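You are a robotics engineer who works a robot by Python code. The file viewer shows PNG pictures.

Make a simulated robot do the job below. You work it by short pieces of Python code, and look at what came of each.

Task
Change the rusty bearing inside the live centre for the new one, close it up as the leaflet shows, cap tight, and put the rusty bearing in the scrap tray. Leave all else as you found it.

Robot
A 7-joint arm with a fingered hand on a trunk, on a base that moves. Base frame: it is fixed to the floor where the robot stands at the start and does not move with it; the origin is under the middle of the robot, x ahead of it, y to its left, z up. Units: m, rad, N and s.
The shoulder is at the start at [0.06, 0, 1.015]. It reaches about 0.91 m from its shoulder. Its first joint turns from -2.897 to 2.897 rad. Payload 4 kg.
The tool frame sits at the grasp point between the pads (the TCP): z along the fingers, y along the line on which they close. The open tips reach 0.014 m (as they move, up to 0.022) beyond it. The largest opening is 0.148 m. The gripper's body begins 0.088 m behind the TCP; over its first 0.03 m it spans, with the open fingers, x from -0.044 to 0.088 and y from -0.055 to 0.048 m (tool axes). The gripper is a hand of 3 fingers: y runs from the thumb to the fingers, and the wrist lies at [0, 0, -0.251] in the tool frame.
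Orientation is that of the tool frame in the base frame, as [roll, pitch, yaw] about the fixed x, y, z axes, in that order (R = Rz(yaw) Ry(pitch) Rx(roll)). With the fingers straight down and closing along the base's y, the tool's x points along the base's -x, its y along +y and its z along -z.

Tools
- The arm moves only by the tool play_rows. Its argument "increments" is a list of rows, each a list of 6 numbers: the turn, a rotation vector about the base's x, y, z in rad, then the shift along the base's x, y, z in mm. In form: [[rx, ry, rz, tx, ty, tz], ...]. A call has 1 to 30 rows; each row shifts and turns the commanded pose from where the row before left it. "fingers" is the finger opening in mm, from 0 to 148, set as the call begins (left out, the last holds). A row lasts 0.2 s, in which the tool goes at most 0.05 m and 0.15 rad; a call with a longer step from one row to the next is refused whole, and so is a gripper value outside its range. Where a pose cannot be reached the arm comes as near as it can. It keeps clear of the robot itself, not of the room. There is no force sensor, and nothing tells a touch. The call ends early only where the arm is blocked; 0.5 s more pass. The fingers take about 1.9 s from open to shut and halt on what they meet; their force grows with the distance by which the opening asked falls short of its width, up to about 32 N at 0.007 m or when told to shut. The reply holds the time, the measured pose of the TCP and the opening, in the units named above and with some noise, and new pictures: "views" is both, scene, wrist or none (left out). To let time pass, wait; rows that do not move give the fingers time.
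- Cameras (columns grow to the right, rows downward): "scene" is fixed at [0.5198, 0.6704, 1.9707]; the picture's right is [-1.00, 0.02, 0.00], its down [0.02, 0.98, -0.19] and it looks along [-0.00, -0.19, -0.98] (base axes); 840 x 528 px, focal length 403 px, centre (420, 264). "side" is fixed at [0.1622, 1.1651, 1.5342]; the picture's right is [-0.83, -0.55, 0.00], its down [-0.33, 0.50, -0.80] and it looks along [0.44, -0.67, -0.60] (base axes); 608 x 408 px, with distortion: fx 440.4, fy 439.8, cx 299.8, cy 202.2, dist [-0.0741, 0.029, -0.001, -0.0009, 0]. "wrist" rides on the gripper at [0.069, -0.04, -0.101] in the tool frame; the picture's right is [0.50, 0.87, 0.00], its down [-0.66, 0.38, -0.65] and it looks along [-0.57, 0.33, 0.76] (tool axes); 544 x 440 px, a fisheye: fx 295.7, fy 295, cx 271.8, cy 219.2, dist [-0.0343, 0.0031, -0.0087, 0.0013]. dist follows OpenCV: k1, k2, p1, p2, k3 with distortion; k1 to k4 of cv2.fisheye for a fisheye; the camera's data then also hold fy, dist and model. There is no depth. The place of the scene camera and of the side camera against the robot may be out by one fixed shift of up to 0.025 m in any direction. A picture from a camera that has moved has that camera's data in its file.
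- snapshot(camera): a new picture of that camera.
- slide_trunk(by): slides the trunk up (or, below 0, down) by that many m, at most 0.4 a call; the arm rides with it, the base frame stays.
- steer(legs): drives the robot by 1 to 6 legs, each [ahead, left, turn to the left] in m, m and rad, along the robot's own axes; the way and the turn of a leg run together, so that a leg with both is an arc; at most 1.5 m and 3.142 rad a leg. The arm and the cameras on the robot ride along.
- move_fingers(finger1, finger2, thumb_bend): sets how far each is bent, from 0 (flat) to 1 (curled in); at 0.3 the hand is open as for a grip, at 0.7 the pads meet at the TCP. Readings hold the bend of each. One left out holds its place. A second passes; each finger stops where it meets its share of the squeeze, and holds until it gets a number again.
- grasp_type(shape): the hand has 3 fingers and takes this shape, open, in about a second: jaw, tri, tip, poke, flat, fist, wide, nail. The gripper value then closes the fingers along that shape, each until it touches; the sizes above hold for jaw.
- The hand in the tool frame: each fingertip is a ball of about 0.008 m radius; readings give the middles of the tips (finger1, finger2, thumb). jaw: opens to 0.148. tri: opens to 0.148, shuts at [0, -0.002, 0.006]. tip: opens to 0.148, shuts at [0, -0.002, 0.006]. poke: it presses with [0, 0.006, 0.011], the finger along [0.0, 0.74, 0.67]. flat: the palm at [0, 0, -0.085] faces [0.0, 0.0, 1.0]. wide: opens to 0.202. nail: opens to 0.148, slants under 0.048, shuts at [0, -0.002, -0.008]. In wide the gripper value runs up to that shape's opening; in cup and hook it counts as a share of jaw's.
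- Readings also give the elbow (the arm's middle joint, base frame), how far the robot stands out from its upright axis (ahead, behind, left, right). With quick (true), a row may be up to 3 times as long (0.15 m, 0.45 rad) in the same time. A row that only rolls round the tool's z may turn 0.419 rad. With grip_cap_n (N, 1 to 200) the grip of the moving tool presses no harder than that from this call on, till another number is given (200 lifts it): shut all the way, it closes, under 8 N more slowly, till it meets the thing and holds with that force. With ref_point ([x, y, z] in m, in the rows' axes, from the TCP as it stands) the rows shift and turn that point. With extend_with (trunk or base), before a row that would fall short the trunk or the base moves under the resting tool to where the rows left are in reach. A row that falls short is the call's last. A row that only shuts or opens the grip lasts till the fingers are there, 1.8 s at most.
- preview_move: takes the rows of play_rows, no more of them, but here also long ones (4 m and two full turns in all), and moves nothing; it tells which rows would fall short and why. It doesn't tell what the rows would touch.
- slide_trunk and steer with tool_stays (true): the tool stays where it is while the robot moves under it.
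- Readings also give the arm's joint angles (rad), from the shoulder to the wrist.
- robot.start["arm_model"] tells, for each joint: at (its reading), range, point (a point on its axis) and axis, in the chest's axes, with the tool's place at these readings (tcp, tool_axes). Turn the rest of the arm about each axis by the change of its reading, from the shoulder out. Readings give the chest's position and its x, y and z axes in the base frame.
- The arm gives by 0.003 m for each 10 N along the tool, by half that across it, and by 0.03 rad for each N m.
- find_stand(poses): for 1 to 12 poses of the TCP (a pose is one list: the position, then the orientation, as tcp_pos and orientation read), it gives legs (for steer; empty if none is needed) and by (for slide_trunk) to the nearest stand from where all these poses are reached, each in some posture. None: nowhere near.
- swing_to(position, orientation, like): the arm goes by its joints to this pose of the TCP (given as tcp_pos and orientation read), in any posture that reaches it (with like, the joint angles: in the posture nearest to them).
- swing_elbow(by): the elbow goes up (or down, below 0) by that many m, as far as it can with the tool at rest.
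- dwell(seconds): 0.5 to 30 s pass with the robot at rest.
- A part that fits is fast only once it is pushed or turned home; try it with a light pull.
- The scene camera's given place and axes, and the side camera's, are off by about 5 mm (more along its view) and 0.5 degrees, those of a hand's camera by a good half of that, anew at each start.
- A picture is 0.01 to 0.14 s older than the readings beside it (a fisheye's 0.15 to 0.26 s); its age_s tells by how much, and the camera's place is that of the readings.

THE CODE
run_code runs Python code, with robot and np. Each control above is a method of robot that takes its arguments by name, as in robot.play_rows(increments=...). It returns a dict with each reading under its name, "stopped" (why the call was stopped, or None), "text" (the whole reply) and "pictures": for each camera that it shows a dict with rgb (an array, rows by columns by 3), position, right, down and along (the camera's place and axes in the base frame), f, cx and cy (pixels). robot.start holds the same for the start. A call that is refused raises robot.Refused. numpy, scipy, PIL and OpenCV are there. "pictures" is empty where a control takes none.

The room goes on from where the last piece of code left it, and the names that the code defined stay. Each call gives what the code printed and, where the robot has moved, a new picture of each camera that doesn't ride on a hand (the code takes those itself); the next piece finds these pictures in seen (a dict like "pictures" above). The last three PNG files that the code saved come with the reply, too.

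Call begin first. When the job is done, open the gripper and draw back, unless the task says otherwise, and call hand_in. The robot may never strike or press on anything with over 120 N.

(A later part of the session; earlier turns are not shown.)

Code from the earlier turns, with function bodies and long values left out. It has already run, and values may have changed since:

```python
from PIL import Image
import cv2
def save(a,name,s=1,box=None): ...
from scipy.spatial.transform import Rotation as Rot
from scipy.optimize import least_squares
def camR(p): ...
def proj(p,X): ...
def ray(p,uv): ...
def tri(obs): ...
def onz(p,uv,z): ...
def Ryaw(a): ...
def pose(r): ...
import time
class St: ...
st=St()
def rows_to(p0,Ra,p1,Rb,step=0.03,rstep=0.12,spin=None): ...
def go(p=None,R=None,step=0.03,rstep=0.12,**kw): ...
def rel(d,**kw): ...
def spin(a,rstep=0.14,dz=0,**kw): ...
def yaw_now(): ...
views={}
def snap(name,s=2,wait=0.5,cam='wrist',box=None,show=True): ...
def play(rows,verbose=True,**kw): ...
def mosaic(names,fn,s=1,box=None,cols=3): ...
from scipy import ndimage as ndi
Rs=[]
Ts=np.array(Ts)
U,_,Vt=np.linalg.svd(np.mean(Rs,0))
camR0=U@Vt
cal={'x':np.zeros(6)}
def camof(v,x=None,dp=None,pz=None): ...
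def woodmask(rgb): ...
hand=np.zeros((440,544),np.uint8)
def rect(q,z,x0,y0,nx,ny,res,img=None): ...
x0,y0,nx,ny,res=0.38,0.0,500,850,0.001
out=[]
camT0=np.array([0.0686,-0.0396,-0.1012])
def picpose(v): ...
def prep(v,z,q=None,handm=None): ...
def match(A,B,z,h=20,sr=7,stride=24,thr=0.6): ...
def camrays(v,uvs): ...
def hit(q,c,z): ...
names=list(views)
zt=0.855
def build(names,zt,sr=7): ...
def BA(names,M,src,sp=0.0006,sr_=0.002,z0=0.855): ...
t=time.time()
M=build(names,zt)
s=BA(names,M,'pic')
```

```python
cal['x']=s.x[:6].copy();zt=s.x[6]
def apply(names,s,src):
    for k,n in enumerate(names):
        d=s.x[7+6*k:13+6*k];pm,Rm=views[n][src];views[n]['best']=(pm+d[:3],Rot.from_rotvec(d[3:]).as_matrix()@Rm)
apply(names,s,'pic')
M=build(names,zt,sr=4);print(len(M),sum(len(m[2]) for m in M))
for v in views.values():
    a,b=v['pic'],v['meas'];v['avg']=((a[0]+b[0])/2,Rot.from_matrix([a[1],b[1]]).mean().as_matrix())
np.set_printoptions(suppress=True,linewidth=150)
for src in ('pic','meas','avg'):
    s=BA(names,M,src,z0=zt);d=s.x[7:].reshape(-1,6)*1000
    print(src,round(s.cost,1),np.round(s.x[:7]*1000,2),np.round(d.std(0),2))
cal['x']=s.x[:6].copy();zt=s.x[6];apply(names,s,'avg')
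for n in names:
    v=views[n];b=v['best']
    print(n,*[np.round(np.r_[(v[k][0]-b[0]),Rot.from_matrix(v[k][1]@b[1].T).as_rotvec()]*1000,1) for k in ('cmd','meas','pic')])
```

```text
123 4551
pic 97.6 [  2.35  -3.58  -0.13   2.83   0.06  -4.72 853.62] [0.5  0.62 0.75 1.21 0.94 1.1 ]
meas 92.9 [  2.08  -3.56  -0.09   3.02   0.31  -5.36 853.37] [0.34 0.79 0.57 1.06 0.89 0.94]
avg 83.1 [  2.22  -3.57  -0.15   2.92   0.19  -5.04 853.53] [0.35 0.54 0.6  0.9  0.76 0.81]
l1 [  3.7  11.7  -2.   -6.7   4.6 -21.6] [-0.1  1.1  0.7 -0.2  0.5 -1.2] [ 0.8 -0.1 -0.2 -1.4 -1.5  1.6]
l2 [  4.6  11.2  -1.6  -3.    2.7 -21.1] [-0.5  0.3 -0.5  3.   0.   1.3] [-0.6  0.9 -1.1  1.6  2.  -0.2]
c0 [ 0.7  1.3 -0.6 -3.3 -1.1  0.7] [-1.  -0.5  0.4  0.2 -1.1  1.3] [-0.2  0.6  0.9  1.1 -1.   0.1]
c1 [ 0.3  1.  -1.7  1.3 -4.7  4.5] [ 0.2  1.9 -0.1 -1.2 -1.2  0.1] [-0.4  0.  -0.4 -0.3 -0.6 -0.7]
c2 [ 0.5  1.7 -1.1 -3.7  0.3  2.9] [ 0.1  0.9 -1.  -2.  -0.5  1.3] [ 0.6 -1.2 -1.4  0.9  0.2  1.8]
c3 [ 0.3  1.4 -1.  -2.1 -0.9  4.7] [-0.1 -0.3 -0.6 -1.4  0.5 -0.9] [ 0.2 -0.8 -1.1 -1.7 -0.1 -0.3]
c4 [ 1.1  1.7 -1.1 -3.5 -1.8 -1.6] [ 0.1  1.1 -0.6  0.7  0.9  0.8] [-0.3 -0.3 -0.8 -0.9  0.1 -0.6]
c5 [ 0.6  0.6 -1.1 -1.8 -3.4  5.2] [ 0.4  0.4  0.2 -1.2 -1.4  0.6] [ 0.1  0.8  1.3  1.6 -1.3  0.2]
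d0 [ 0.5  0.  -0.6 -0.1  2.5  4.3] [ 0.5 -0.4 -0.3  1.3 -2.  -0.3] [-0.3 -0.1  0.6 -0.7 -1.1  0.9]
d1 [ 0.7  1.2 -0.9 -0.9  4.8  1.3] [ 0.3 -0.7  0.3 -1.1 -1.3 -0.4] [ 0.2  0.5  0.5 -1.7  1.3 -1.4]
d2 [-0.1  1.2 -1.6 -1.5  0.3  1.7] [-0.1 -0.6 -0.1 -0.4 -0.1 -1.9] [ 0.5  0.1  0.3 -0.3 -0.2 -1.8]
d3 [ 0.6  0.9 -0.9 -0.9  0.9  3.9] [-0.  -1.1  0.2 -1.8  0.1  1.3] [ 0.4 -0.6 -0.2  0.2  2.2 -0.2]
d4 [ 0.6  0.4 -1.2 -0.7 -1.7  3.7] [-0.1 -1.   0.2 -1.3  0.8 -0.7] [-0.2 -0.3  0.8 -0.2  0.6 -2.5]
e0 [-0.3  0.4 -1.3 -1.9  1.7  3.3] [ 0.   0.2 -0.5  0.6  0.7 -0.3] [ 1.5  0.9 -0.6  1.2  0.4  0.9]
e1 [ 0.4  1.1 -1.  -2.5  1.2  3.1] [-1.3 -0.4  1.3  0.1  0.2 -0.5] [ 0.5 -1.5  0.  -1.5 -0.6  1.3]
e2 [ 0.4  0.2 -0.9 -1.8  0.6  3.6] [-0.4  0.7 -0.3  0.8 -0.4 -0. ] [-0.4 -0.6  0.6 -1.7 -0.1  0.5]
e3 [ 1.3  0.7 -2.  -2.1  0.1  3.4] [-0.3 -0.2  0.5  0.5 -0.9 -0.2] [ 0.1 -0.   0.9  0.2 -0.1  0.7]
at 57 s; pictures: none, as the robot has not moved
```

```python
st.p=st.p-np.array([0.55,0.9,-1.1])/1000; st.R=Rot.from_rotvec([0.0018,0,-0.003]).as_matrix()@st.R
def circ(c,z,r,th): return np.stack([c[0]+r*np.cos(th),c[1]+r*np.sin(th),np.full(len(th),z)],1)
def edgefind(q,P,Pout,sr=3,sign=0):
    uv=proj(q,P);n=proj(q,Pout)-uv
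    t=np.gradient(uv,axis=0);nn=np.stack([t[:,1],-t[:,0]],1);nn/=np.linalg.norm(nn,axis=1)[:,None];nn*=np.sign((nn*n).sum(1))[:,None]
    ss=np.arange(-sr-1,sr+1.01,0.25);pts=uv[:,None]+ss[None,:,None]*nn[:,None]
    img=q['rgb'].astype(np.float32)
    prof=np.stack([ndi.map_coordinates(img[...,k],[pts[...,1],pts[...,0]],order=3) for k in range(3)],-1)
    g=ndi.gaussian_filter1d(prof,2.0,axis=1,order=1)*4
    mag=np.linalg.norm(g,axis=2)
    if sign: mag=mag*(np.sign(g.sum(2))==sign)
    k=mag[:,4:-4].argmax(1)+4;ar=np.arange(len(k))
    a,b,c=mag[ar,k-1],mag[ar,k],mag[ar,k+1];den=a-2*b+c
    off=np.where(den<-1e-6,0.5*(a-c)/np.minimum(den,-1e-6),0).clip(-1,1)
    return uv+(ss[k]+off*0.25)[:,None]*nn,nn,b
def fitc(qs,c,z,r,arc=(-75,75),sr=3,sign=0,fix=(),minmag=6,it=3,N=40,ret=False):
    # arc in degrees; 0 = side far from the camera
    x=np.array([c[0],c[1],z,r],float);free=[i for i in range(4) if 'xyzr'[i] not in fix]
    for k in range(it):
        E=[]
        for q in qs:
            a0=np.arctan2(x[1]-q['position'][1],x[0]-q['position'][0])
            for ac in (arc if isinstance(arc,list) else [arc]):
                th=a0+np.radians(np.linspace(ac[0],ac[1],N))
                e,nn,m=edgefind(q,circ(x,x[2],x[3],th),circ(x,x[2],x[3]+1e-3,th),sr if k<it-1 else min(sr,1.5),sign)
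                ok=m>minmag;E.append((q,th[ok],e[ok],nn[ok]))
        def f(y):
            xx=x.copy();xx[free]=y
            return np.concatenate([((proj(q,circ(xx,xx[2],xx[3],th))-e)*nn).sum(1) for q,th,e,nn in E if len(th)])
        s=least_squares(f,x[free],loss='soft_l1',f_scale=0.3,x_scale=1e-3);x[free]=s.x
    print('circle',np.round(x*1000,2),'n',len(s.fun),'mad',round(float(np.median(abs(s.fun))),2))
    return x
def overlay(q,circs,box,sc=5,pts=()):
    im=np.array(Image.fromarray(q['rgb']).crop(box).resize((int((box[2]-box[0])*sc),int((box[3]-box[1])*sc)),Image.BICUBIC))
    im=(255*(im/255.)**0.7).astype(np.uint8)
    cols=[(255,0,0),(0,255,0),(255,255,0),(0,255,255),(255,0,255),(255,128,0)]
    for k,x in enumerate(circs):
        uv=(proj(q,circ(x,x[2],x[3],np.linspace(0,2*np.pi,72,endpoint=False)))-box[:2]+0.5)*sc-0.5
        for u in uv: cv2.circle(im,(int(round(u[0])),int(round(u[1]))),1,cols[k%6],-1)
    for P in pts:
        u=(proj(q,P)[0]-box[:2]+0.5)*sc-0.5;cv2.drawMarker(im,(int(u[0]),int(u[1])),(255,0,0),cv2.MARKER_CROSS,9)
    return im
def around(q,P,h=60,w=None):
    u=proj(q,P)[0].astype(int);w=w or h;return (u[0]-w,u[1]-h,u[0]+w,u[1]+h)
Q=lambda n:camof(views[n])
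tip,e=tri([(Q('e0'),(275,259.5)),(Q('l2'),(9,164)),(Q('d3'),(279,172))]);print(tip,e)
x=fitc([Q(n) for n in ['d0','d1','d2','d3','d4','c0','c1','c2','c3','e0']],(0.578,0.493),0.98,0.0275,sr=8,sign=1,it=5)
cap=x
save(np.hstack([overlay(Q(n),[x],around(Q(n),[x[0],x[1],0.96],85,55),5,[tip]) for n in ['d3','e0','e1']]),'a.png')
save(overlay(Q('l2'),[x],(0,40,150,200),7,[tip]),'b.png')
```

```text
[0.57746423 0.49422691 1.01250161] [array([ 0. , -0.1]), array([-0. ,  0.4]), array([ 0.1, -0.4])]
circle [576.68 493.72 976.58  28.51] n 396 mad 0.16
at 57 s; pictures: a.png, b.png
```

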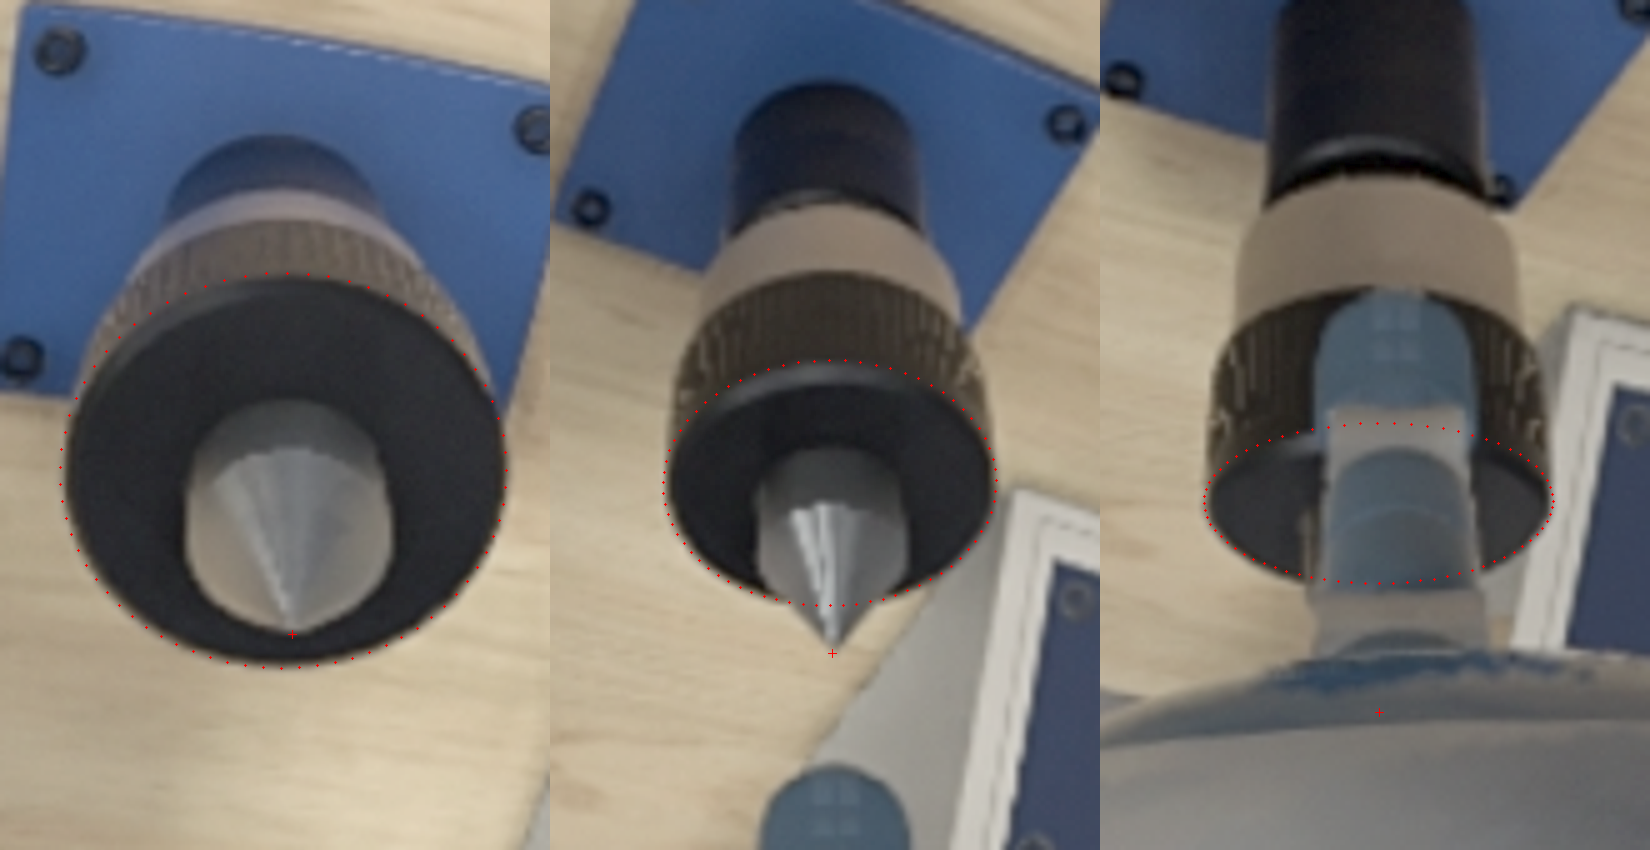

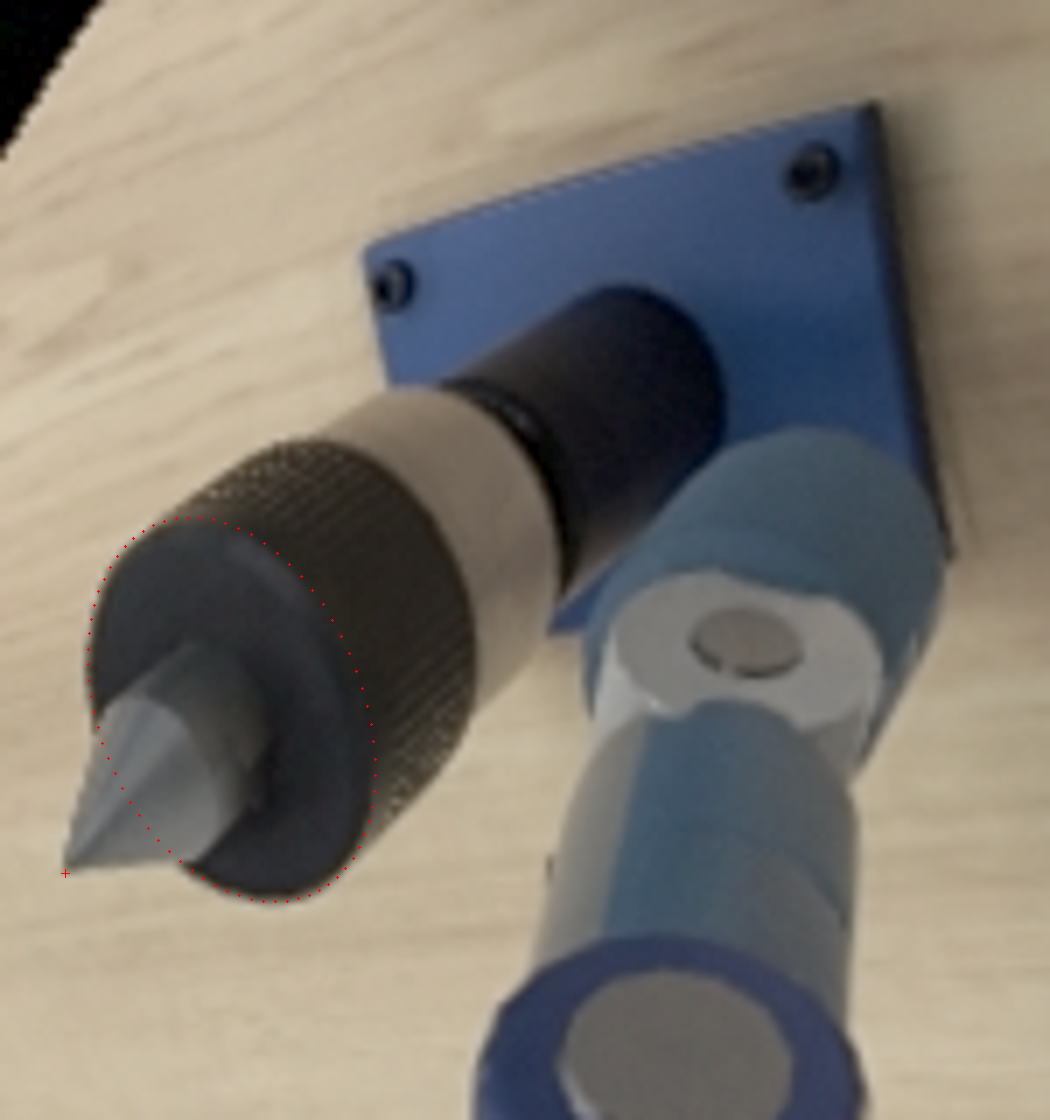

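```python
C=cap[:2].copy()
vs=[Q(n) for n in ['l2','e0','d3','d2','d4','c0','c1']]
capb=fitc([Q('l2'),Q('e0')],C,0.951,0.0285,arc=(130,230),sr=5,sign=1,fix='xyr')
bodyb=fitc([Q('l2'),Q('e0'),Q('e1')],C,0.926,0.026,arc=(130,230),sr=5,sign=-1,fix='xy')
sp1=fitc([Q('l2'),Q('e0'),Q('d3'),Q('d4'),Q('d2')],C,0.978,0.0125,arc=(110,250),sr=3,sign=-1,fix='xy',minmag=3)
sp2=fitc([Q(n) for n in ['d0','d1','d2','d3','d4','c0','c1','c2']],C,0.991,0.0125,arc=[(40,85),(-85,-40)],sr=3,sign=-1,minmag=3,N=15)
hol=fitc([Q(n) for n in ['l1','l2','c0','c1','d4','e0','e1','c2']],(0.5805,0.6665),0.892,0.0105,arc=(-180,175),sr=4,sign=1,minmag=3,it=5)
save(np.hstack([overlay(Q(n),[cap,capb,bodyb,sp1,sp2],around(Q(n),[C[0],C[1],0.96],85,55),5,[tip]) for n in ['d3','e0','e1']]),'a.png')
save(np.hstack([overlay(Q(n),[hol],around(Q(n),[hol[0],hol[1],0.88],40,50),6) for n in ['l1','l2','d4']]),'b.png')
print(onz(Q('e3'),(268,135),zt+0.014))
save(views['e3']['rgb'],'c.png',8,(220,85,320,185))
```

```text
circle [576.68 493.72 950.91  28.5 ] n 80 mad 0.08
circle [576.68 493.72 924.78  25.58] n 120 mad 0.12
circle [576.68 493.72 979.48  12.48] n 197 mad 0.37
circle [576.68 493.82 992.69  12.11] n 240 mad 0.25
circle [579.79 665.03 891.28  10.55] n 320 mad 0.12
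[0.60689942 0.1190012  0.8675345 ]
at 57 s; pictures: a.png, b.png, c.png
```

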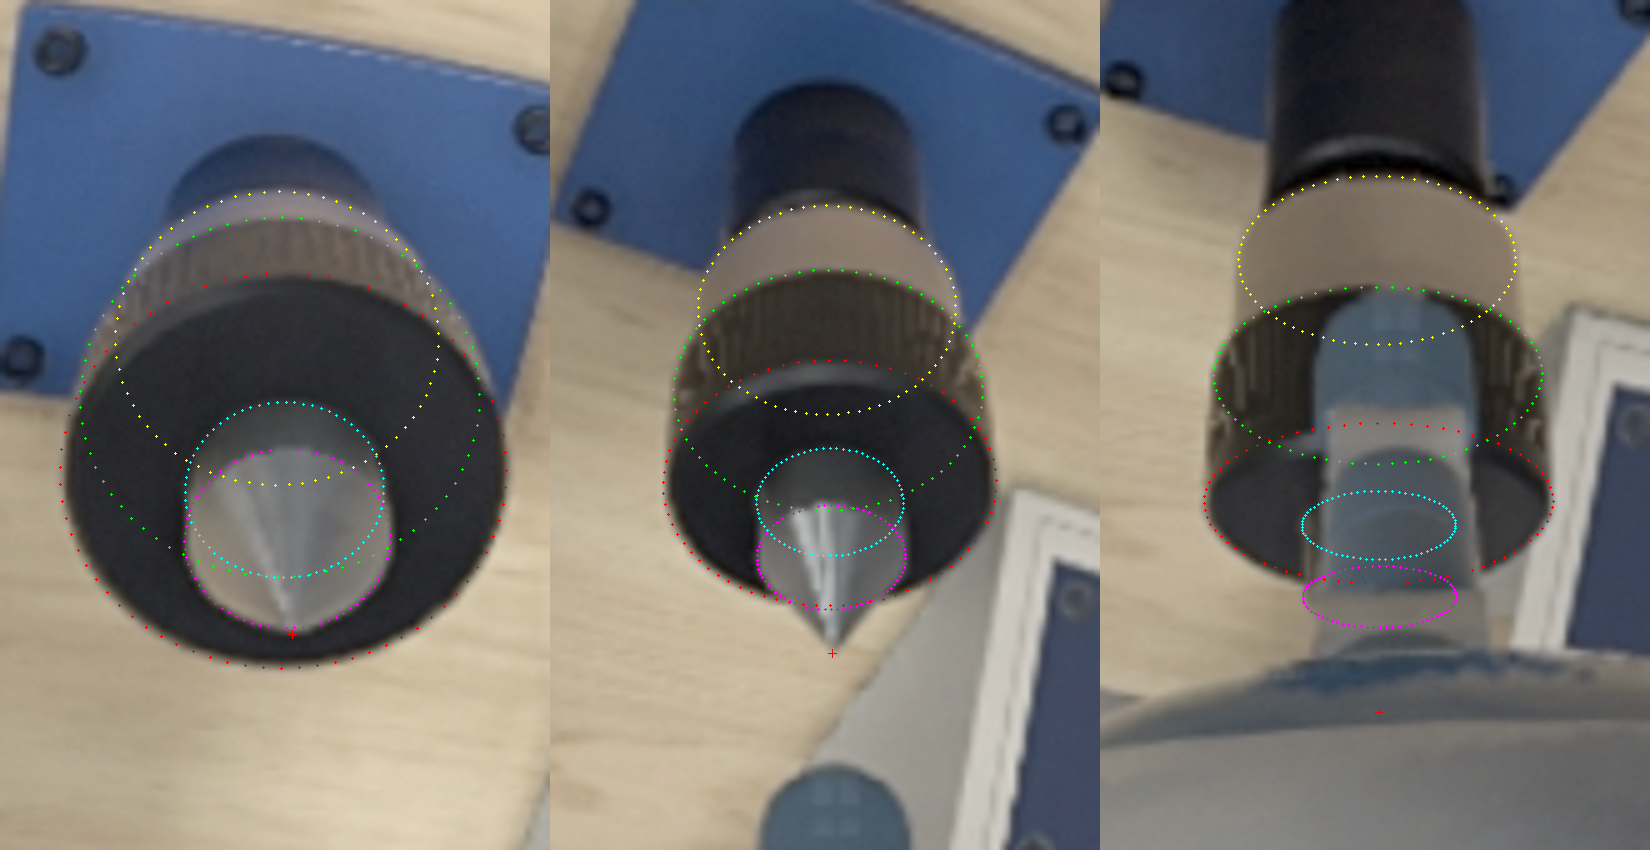

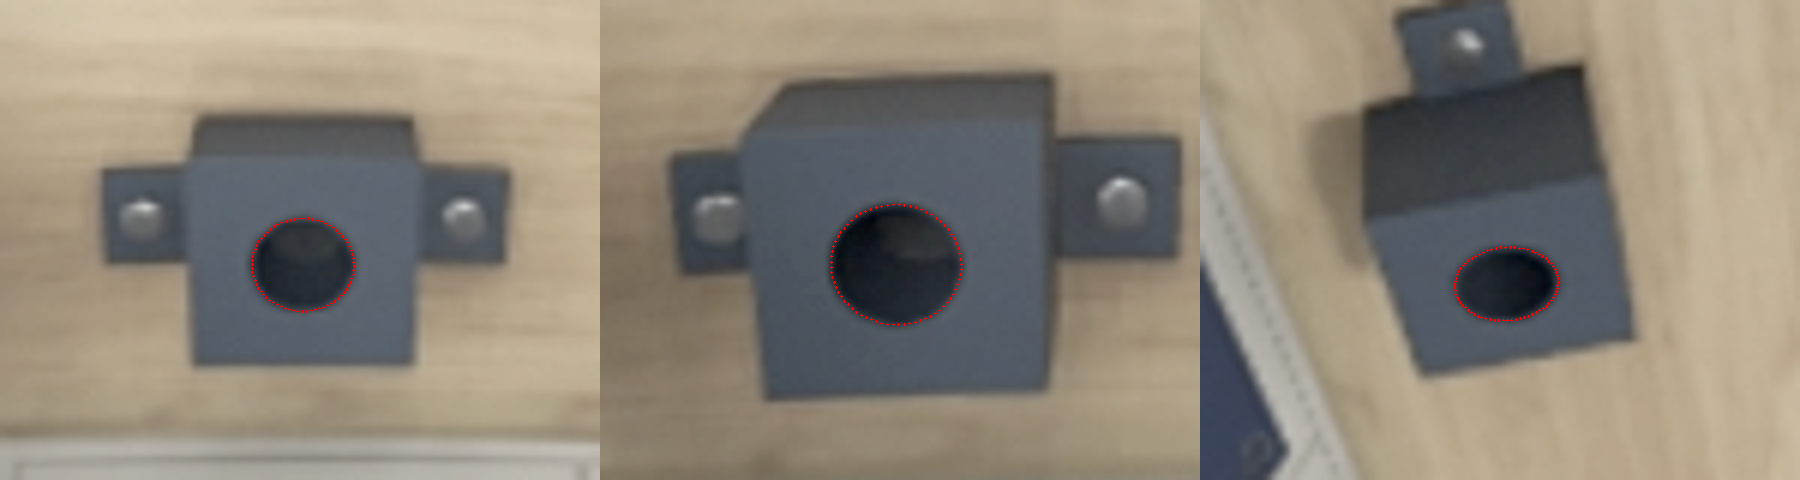

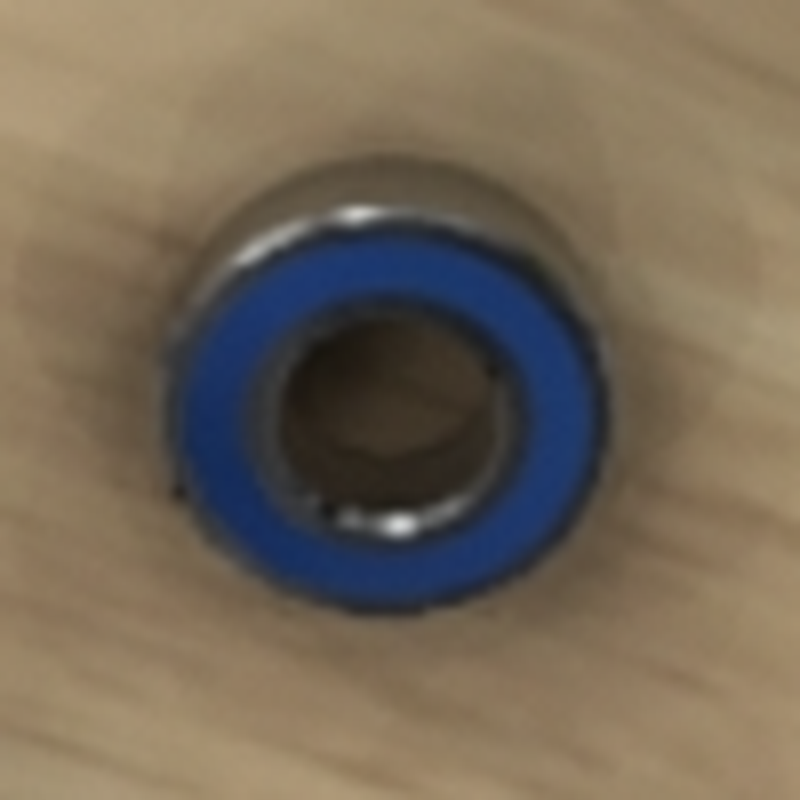

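```python
go([0.607,0.119,0.92]);snap('b0',show=False)
spin(-2.0);snap('b1',show=False)
spin(-1.5);snap('b2',show=False)
go([0.607,0.119,0.96])
def grip(w,cap=None,n=1,**kw):
    k={} if cap is None else {'grip_cap_n':cap}
    r=play([[0,0,0,0,0,0]]*n,fingers=w,verbose=False,**k,**kw)
    print('t',r['t'],'grip',w,'->',r['width'],r['bend'],np.round(np.array(r['fingertips'])*1000,1).tolist());return r
for sh in ['jaw','tri','tip','nail']:
    r=robot.grasp_type(shape=sh);print(sh,r['width'],r['fingertips'])
    for w in [80,57,40,24]:
        grip(w)
        if w in(57,24) and sh!='tri': snap('g_%s%d'%(sh,w),show=False)
r=robot.grasp_type(shape='jaw')
mosaic(['g_%s%d'%(s_,w) for w in (57,24) for s_ in ('jaw','tip','nail')],'m.png')
```

```text
t 57.8 cmd [0.607 0.119 0.92 ] err mm [-0.5 -0.9  1.4] rot [ 0.001 -0.    -0.001] w 0.148 q7 -1.972 bend [0.3, 0.3, 0.3]
t 61.6 cmd [0.607 0.119 0.92 ] err mm [-0.3  0.5  0. ] rot [ 0.005  0.003 -0.003] w 0.148 q7 -0.154 bend [0.3, 0.3, 0.3]
t 64.7 cmd [0.607 0.119 0.92 ] err mm [-0.2  0.1 -0.5] rot [ 0.001 -0.    -0.001] w 0.148 q7 1.208 bend [0.3, 0.3, 0.3]
t 66.1 cmd [0.607 0.119 0.96 ] err mm [ 0.5 -0.1  0.1] rot [-0.    -0.001  0.001] w 0.148 q7 1.229 bend [0.3, 0.3, 0.3]
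jaw 0.148 [[0.0707, 0.041, 0.0059], [-0.0712, 0.0411, 0.0062], [0.0, -0.0822, 0.0064]]
t 68.8 grip 80 -> 0.0808 [0.49, 0.49, 0.47] [[40.6, 22.5, 5.6], [-40.0, 22.8, 6.9], [0.4, -49.6, 6.2]]
t 69.9 grip 57 -> 0.0562 [0.56, 0.56, 0.54] [[30.2, 17.2, 5.0], [-30.2, 16.7, 5.6], [0.6, -35.8, 6.2]]
t 71.5 grip 40 -> 0.0395 [0.61, 0.61, 0.59] [[22.4, 13.2, 5.5], [-21.7, 12.3, 4.7], [-0.2, -26.1, 5.1]]
t 72.6 grip 24 -> 0.0234 [0.68, 0.68, 0.64] [[12.1, 6.6, 3.1], [-11.0, 6.7, 2.8], [-0.5, -16.5, 4.5]]
tri 0.1388 [[0.0702, 0.0396, 0.0074], [-0.0693, 0.0397, 0.0074], [-0.0001, -0.0802, 0.006]]
t 76.2 grip 80 -> 0.0791 [0.49, 0.49, 0.49] [[40.9, 24.1, 6.3], [-41.4, 24.2, 6.1], [0.7, -47.7, 6.5]]
t 77.5 grip 57 -> 0.0569 [0.55, 0.55, 0.54] [[30.6, 17.8, 6.3], [-30.6, 17.3, 6.4], [0.0, -35.5, 4.7]]
t 78.8 grip 40 -> 0.0389 [0.6, 0.59, 0.6] [[24.3, 14.2, 5.8], [-23.3, 14.6, 5.4], [0.0, -28.2, 5.9]]
t 79.9 grip 24 -> 0.0238 [0.65, 0.65, 0.64] [[15.2, 8.9, 5.1], [-16.1, 9.3, 4.3], [0.2, -18.4, 6.1]]
tip 0.1398 [[0.0701, 0.04, 0.006], [-0.0694, 0.0398, 0.0055], [-0.0004, -0.0818, 0.0064]]
t 82.9 grip 80 -> 0.0797 [0.49, 0.49, 0.48] [[40.8, 23.9, 6.3], [-40.7, 23.7, 5.9], [0.3, -47.7, 5.6]]
t 84.0 grip 57 -> 0.0568 [0.54, 0.54, 0.55] [[31.9, 19.5, 5.1], [-31.3, 19.0, 6.0], [-0.5, -36.4, 6.4]]
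t 85.8 grip 40 -> 0.0371 [0.61, 0.61, 0.6] [[21.5, 12.2, 5.5], [-21.1, 11.6, 4.7], [-0.4, -25.9, 5.8]]
t 87.1 grip 24 -> 0.0235 [0.68, 0.68, 0.64] [[12.7, 6.9, 3.0], [-12.8, 7.3, 3.5], [0.1, -15.7, 4.1]]
nail 0.1387 [[0.0699, 0.0401, 0.0063], [-0.0691, 0.0402, 0.0057], [0.0003, -0.0811, 0.0061]]
t 91.0 grip 80 -> 0.0795 [0.48, 0.48, 0.49] [[42.6, 23.5, 5.8], [-41.9, 23.5, 5.7], [-0.1, -48.1, 6.2]]
t 92.5 grip 57 -> 0.0528 [0.62, 0.62, 0.51] [[25.1, 14.7, -4.8], [-24.9, 14.2, -5.0], [0.5, -31.9, -3.8]]
t 94.4 grip 40 -> 0.0385 [0.65, 0.65, 0.52] [[23.4, 13.1, -8.4], [-22.7, 13.1, -8.4], [0.3, -28.4, -7.9]]
t 95.6 grip 24 -> 0.0211 [0.72, 0.72, 0.57] [[13.4, 7.9, -10.1], [-12.5, 8.0, -9.5], [-0.1, -17.7, -9.1]]
at 97 s; pictures: scene, side, m.png
```

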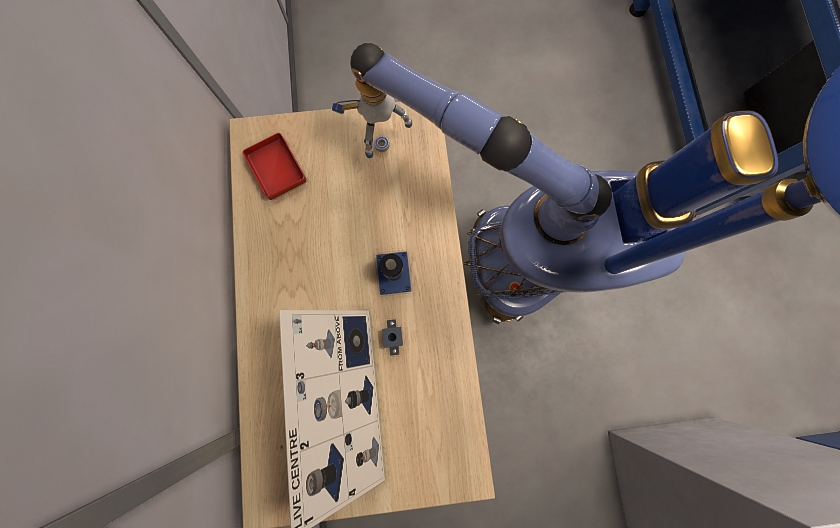

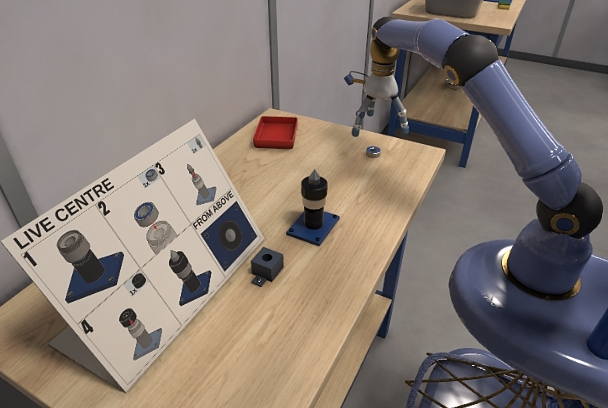

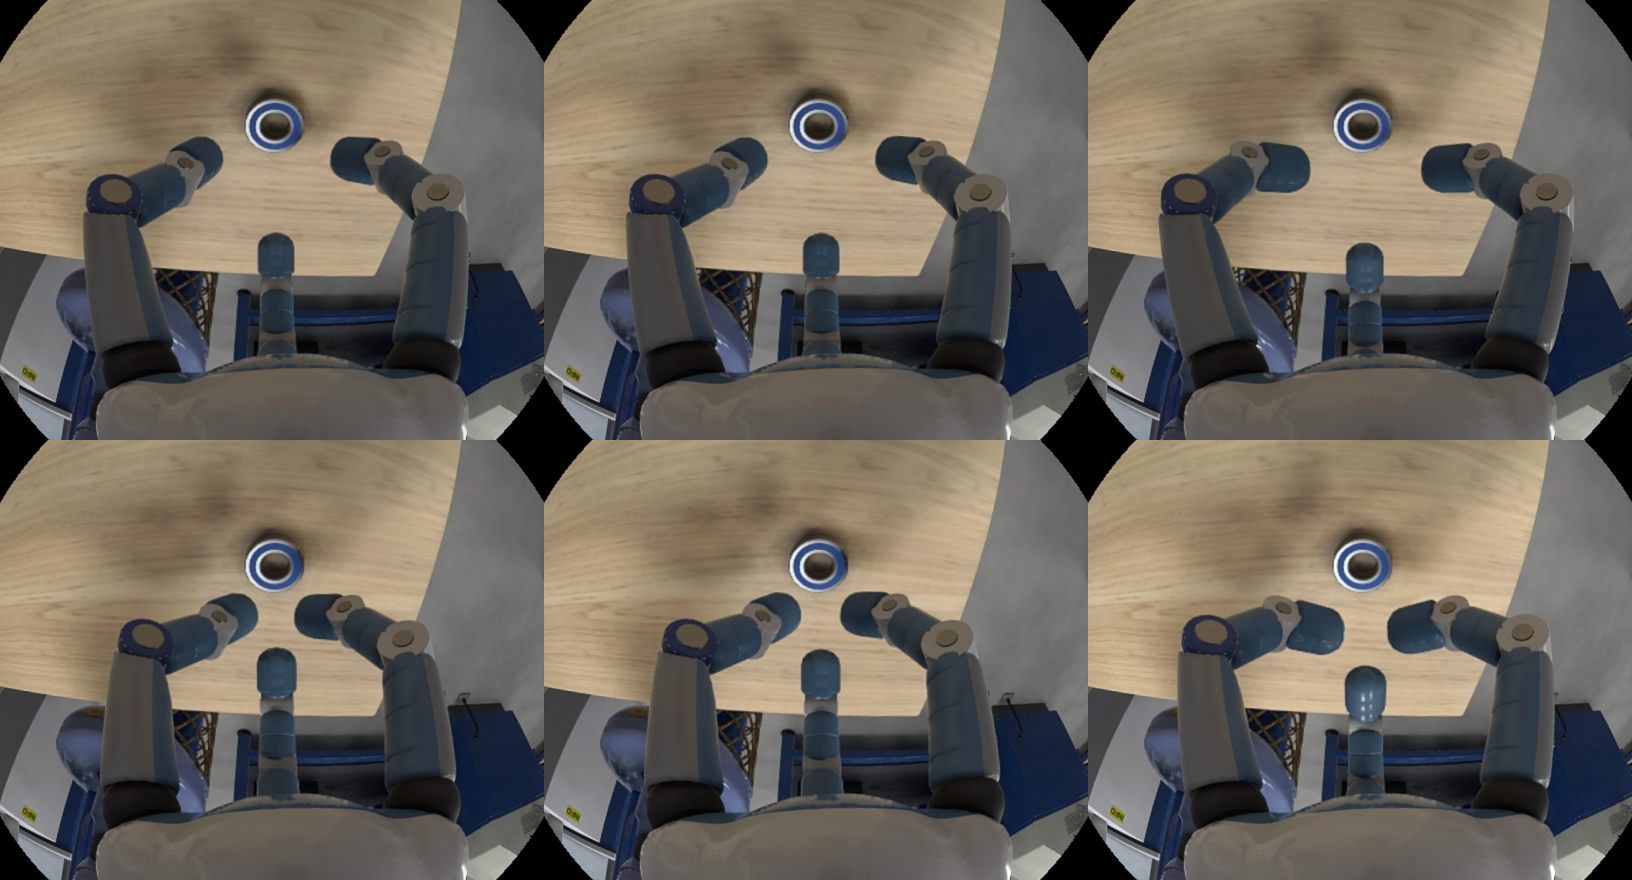

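```python
REFN=['c0','c1','c2','c3','c4','c5','d0','d1','d2','d3','d4','e0','e1','e2','e3','l1','l2']
REF={n:prep(views[n],zt) for n in REFN}
def localize(n,verbose=True,refs=None):
    v=views[n];v['pic']=picpose(v)
    p0=(v['pic'][0]+v['meas'][0])/2;Rr=Rot.from_matrix([v['pic'][1],v['meas'][1]]).mean().as_matrix()
    v['avg']=(p0,Rr);v['best']=v['avg']
    A=prep(v,zt);uv=[];XY=[];L=[]
    rs=sorted(REF if refs is None else refs,key=lambda k:-(REF[k][1]*A[1]).sum())[:7]
    for k in rs:
        m=match(A,REF[k],zt,sr=4)
        if not m: continue
        uv+=[a[0] for a in m];L+=[a[2] for a in m]
        XY+=list(hit(REF[k][2],camrays(v,[a[1] for a in m]),zt))
    if len(uv)<10: print(n,'few matches',len(uv));return camof(v)
    c=camrays(v,uv);XY=np.array(XY);L=np.array(L)
    def f(d):
        e=(hit(camof(v,None,d,v['avg']),c,zt)-XY)*1000;e=np.einsum('nij,nj->ni',L,e).ravel()/0.4
        return np.r_[e/np.sqrt(np.sqrt(1+e*e))*1.0,d[:3]/0.0006,d[3:]/0.0012]
    s=least_squares(f,np.zeros(6),x_scale=1e-3);d=s.x
    v['best']=(p0+d[:3],Rot.from_rotvec(d[3:]).as_matrix()@Rr)
    b=v['best']
    if verbose: print(n,'n',len(uv),'best',np.round(b[0]*1000,1),'best-cmd',np.round(np.r_[b[0]-v['cmd'][0],Rot.from_matrix(b[1]@v['cmd'][1].T).as_rotvec()]*1000,1),'corr',np.round(d*1000,1))
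    return camof(v)
for n in ['b0','b1','b2','g_jaw57']: localize(n)
qs=[Q(n) for n in ['b0','b1','b2','e3','g_jaw57']]
def blueimg(q):
    a=q['rgb'].astype(np.float32);g=np.clip((a[...,2]-a[...,0])*2+60,0,255);q=dict(q);q['rgb']=np.stack([g]*3,-1).astype(np.uint8);return q
bo=fitc([blueimg(q) for q in qs],(0.607,0.119),0.868,0.018,arc=(-180,175),sr=4,sign=-1,it=5)
bi=fitc([blueimg(q) for q in qs],bo,bo[2],0.012,arc=(-180,175),sr=4,sign=1,it=5)
save(np.hstack([overlay(q,[bo,bi,[bo[0],bo[1],zt,0.020],[bo[0],bo[1],bo[2],0.020]],around(q,[bo[0],bo[1],0.862],50,48),6) for q in qs[:3]]),'a.png')
```

```text
code16:9: RuntimeWarning: overflow encountered in scalar negative
  rs=sorted(REF if refs is None else refs,key=lambda k:-(REF[k][1]*A[1]).sum())[:7]
b0 n 26 best [606.3 119.  920.8] best-cmd [-0.7  0.   0.8  0.5 -0.9 -0.2] corr [-0.4  0.4 -0.5  0.1  0.3  0.1]
b1 n 15 best [606.9 119.2 920.6] best-cmd [-0.1  0.2  0.6  3.2  2.2  0.8] corr [-0.3 -0.1 -0.   0.1  0.  -0.6]
b2 n 14 best [607.1 119.3 920.1] best-cmd [0.1 0.3 0.1 0.3 0.1 0.5] corr [-0.4  0.7  0.2  0.2  0.  -0.1]
g_jaw57 n 41 best [606.3 119.4 959.7] best-cmd [-0.7  0.4 -0.3  1.1 -0.5  1.2] corr [-0.8  0.7  0.2  0.5  0.1  0. ]
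circle [608.09 119.42 869.75  18.14] n 200 mad 0.24
circle [608.03 119.48 869.64  13.22] n 200 mad 0.19
at 97 s; pictures: a.png
```

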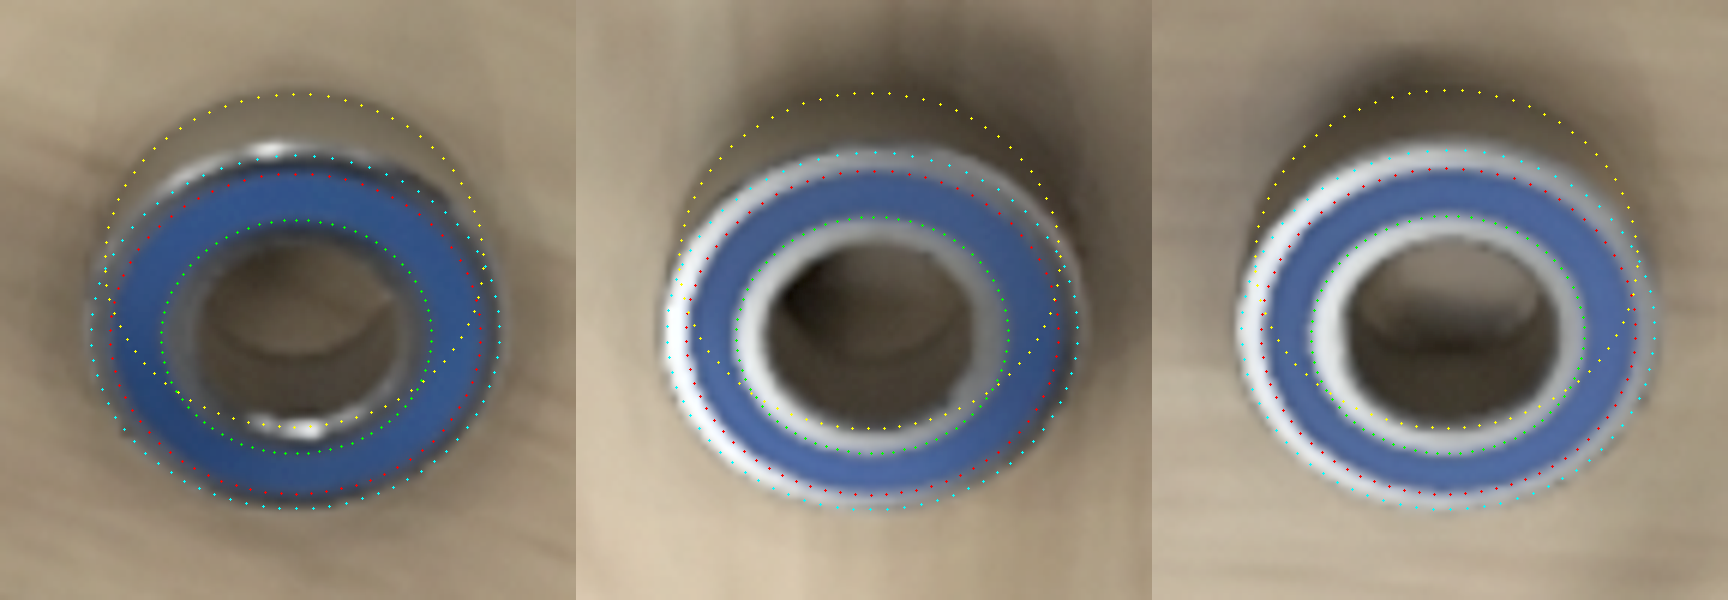

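```python
REF={k:(a,m.astype(np.uint8),q) for k,(a,m,q) in REF.items()}
import inspect
def localize(n,verbose=True,refs=None):
    v=views[n];v['pic']=picpose(v)
    p0=(v['pic'][0]+v['meas'][0])/2;Rr=Rot.from_matrix([v['pic'][1],v['meas'][1]]).mean().as_matrix()
    v['avg']=(p0,Rr);v['best']=v['avg']
    A=prep(v,zt,handm=np.zeros_like(hand));uv=[];XY=[];L=[]
    rs=sorted(REF if refs is None else refs,key=lambda k:-int((REF[k][1]*A[1]).sum()))[:8]
    for k in rs:
        m=match(A,REF[k],zt,sr=4,stride=16)
        if not m: continue
        uv+=[a[0] for a in m];L+=[a[2] for a in m]
        XY+=list(hit(REF[k][2],camrays(v,[a[1] for a in m]),zt))
    if len(uv)<10: print(n,'few matches',len(uv));return camof(v)
    c=camrays(v,uv);XY=np.array(XY);L=np.array(L)
    def f(d):
        e=(hit(camof(v,None,d,v['avg']),c,zt)-XY)*1000;e=np.einsum('nij,nj->ni',L,e).ravel()/0.4
        return np.r_[e/np.sqrt(np.sqrt(1+e*e))*0.7,d[:3]/0.0006,d[3:]/0.0012]
    s=least_squares(f,np.zeros(6),x_scale=1e-3);d=s.x
    v['best']=(p0+d[:3],Rot.from_rotvec(d[3:]).as_matrix()@Rr)
    b=v['best']
    if verbose: print(n,'n',len(uv),'best',np.round(b[0]*1000,1),'best-cmd',np.round(np.r_[b[0]-v['cmd'][0],Rot.from_matrix(b[1]@v['cmd'][1].T).as_rotvec()]*1000,1),'corr',np.round(d*1000,1))
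    return camof(v)
for n in ['b0','b1','b2','g_jaw57']: localize(n)
go([0.59,0.25,1.07])
go([C[0],C[1],1.07],Ryaw(-3.9),fingers=95)
go([C[0],C[1],1.0],step=0.015)
go([C[0],C[1],0.970],step=0.008)
snap('k0');localize('k0');print(st.r['text'])
```

```text
b0 n 92 best [606.3 119.1 920.8] best-cmd [-0.7  0.1  0.8  0.4 -1.  -0.2] corr [-0.5  0.4 -0.5  0.   0.1  0.1]
b1 n 84 best [606.9 119.2 920.5] best-cmd [-0.1  0.2  0.5  3.7  1.6  0.5] corr [-0.4 -0.1 -0.1  0.6 -0.6 -0.9]
b2 n 63 best [607.  119.5 920. ] best-cmd [ 0.   0.5  0.   0.3 -0.   0.3] corr [-0.5  0.8  0.2  0.3 -0.  -0.3]
g_jaw57 n 265 best [606.3 119.3 959.7] best-cmd [-0.7  0.3 -0.3  1.1 -0.6  1.2] corr [-0.8  0.7  0.2  0.6  0.  -0. ]
t 98.7 cmd [0.59 0.25 1.07] err mm [1.2 0.8 1.3] rot [-0.001 -0.001 -0.001] w 0.1478 q7 1.511 bend [0.3, 0.3, 0.3]
t 101.0 cmd [0.5767 0.4937 1.07  ] err mm [-1.3  0.3  0. ] rot [-0.005 -0.003  0.   ] w 0.0941 q7 2.386 bend [0.45, 0.45, 0.45]
t 102.5 cmd [0.5767 0.4937 1.    ] err mm [-1.2 -0.1  0.2] rot [-0.004 -0.005  0.004] w 0.0944 q7 2.342 bend [0.45, 0.45, 0.45]
t 103.6 cmd [0.5767 0.4937 0.97  ] err mm [-2.1 -0.7 -0.3] rot [-0.004 -0.005  0.004] w 0.0944 q7 2.325 bend [0.45, 0.45, 0.45]
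k0 n 270 best [576.  494.  969.6] best-cmd [-0.7  0.3 -0.4 -3.6 -5.   2.8] corr [ 0.8  1.2 -0.4  0.3  0.1 -1.1]
t: 104.1
tcp_pos: [0.5747, 0.493, 0.9701]
orientation: [-3.141, -0.007, -0.754]
width: 0.0944
shape: jaw
bend: [0.45, 0.45, 0.45]
fingertips: [[0.0478, 0.0276, 0.0058], [-0.0481, 0.0279, 0.0056], [-0.0001, -0.0558, 0.006]]
joint angles: [-0.771, 0.59, -0.826, 1.461, 0.438, 1.279, 2.325]
elbow: [0.2555, 0.4799, 1.2822]
trunk travel left (down, up): [-0.45, 0.14]
robot x, y, heading: [0.0389, 0.3297, 0.098]
stands out: [0.652, 0.317, 0.338, 0.3]
chest position: [0.0396, 0.3331, 1.0156]
chest axes: [[0.9957, 0.0924, -0.0001], [-0.0924, 0.9957, -0.0001], [0.0001, 0.0001, 1.0]]
at 104 s; pictures: scene, side, k0.png
```

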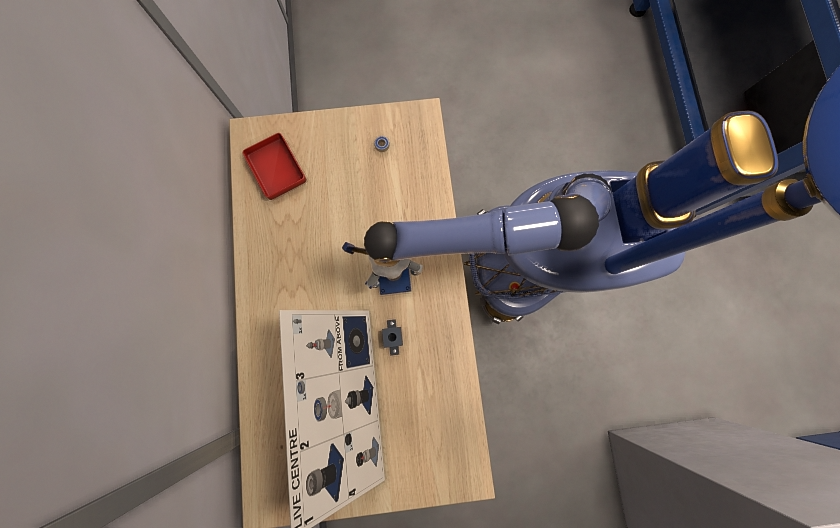

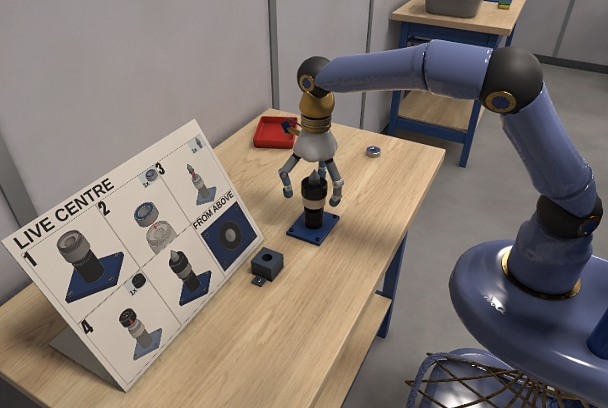

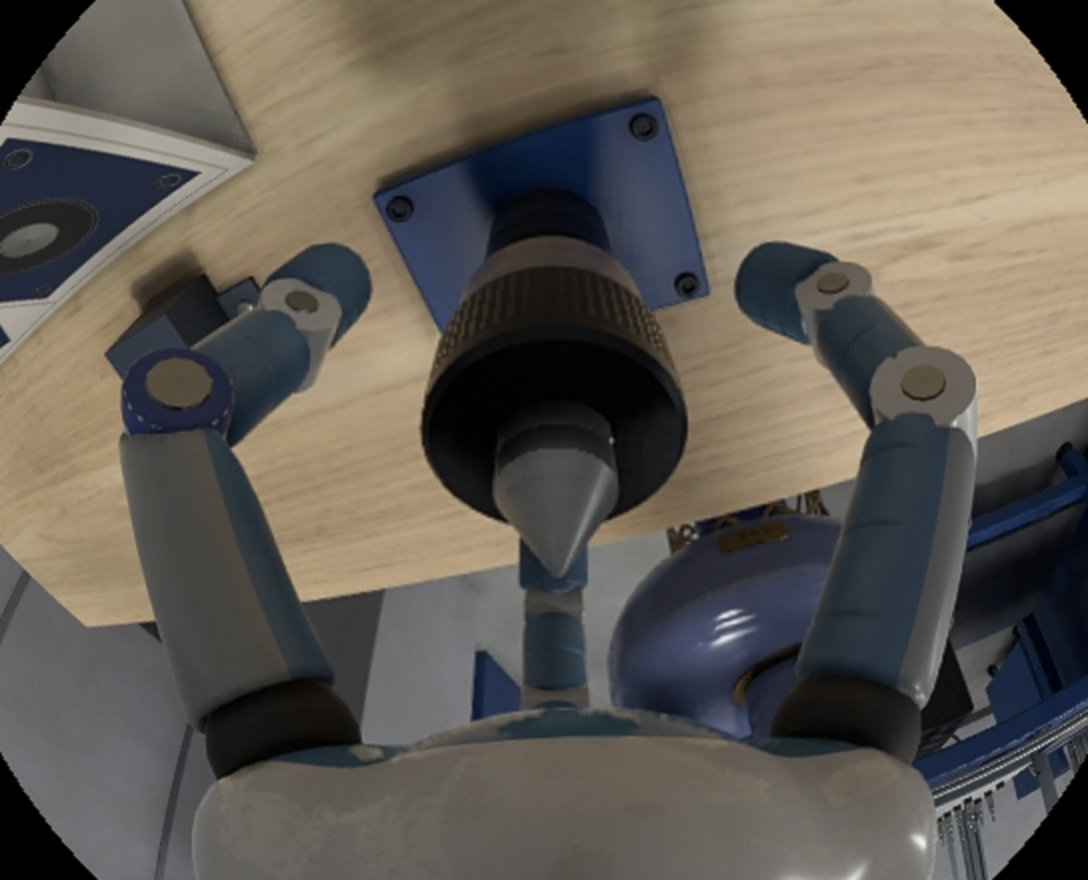

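```python
grip(70);grip(0,cap=200);grip(0,n=2)
snap('k1',show=False);localize('k1')
spin(0.25,rstep=0.04);snap('k2',show=False);localize('k2');print(st.r['fingertips'])
spin(0.45,rstep=0.06);snap('k3',show=False);localize('k3');print(st.r['fingertips'])
mosaic(['k1','k2','k3'],'m.png',3,(170,60,380,300))
```

```text
t 105.2 grip 70 -> 0.0638 [0.54, 0.54, 0.52] [[32.4, 19.3, 4.8], [-33.3, 18.2, 4.4], [0.0, -40.2, 5.0]]
t 107.3 grip 0 -> 0.0518 [0.57, 0.57, 0.56] [[28.3, 17.0, 5.8], [-29.4, 16.2, 4.4], [-0.6, -31.8, 5.1]]
t 107.8 grip 0 -> 0.0518 [0.57, 0.57, 0.56] [[28.3, 17.0, 5.8], [-29.4, 16.2, 4.4], [-0.6, -31.8, 5.1]]
k1 n 309 best [576.9 494.5 968.9] best-cmd [ 0.2  0.8 -1.1 -2.5 -3.7  1. ] corr [-0.3  0.3 -0.3  0.5  0.2 -0.4]
t 110.2 cmd [0.5767 0.4937 0.97  ] err mm [1.  0.6 0.2] rot [-0.001 -0.003 -0.007] w 0.0517 q7 2.108 bend [0.57, 0.57, 0.56]
k2 n 345 best [576.8 494.2 969.2] best-cmd [ 0.1  0.5 -0.8  0.4 -1.8 -8.4] corr [-0.9  0.4 -0.3  0.2  1.  -0.3]
[[0.0281, 0.0175, 0.005], [-0.0289, 0.016, 0.0044], [0.0003, -0.0335, 0.0052]]
t 112.6 cmd [0.5767 0.4937 0.97  ] err mm [-0.9  0.1 -1.2] rot [-0.002 -0.004  0.   ] w 0.0511 q7 1.696 bend [0.57, 0.57, 0.56]
k3 n 255 best [575.9 494.  969.3] best-cmd [-0.8  0.3 -0.7 -1.2 -4.1 -0.8] corr [-0.6  0.6  0.1  0.4 -0.1 -0.4]
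[[0.03, 0.0159, 0.0061], [-0.0277, 0.0175, 0.0055], [0.0003, -0.0335, 0.0052]]
at 113 s; pictures: scene, side, m.png
```

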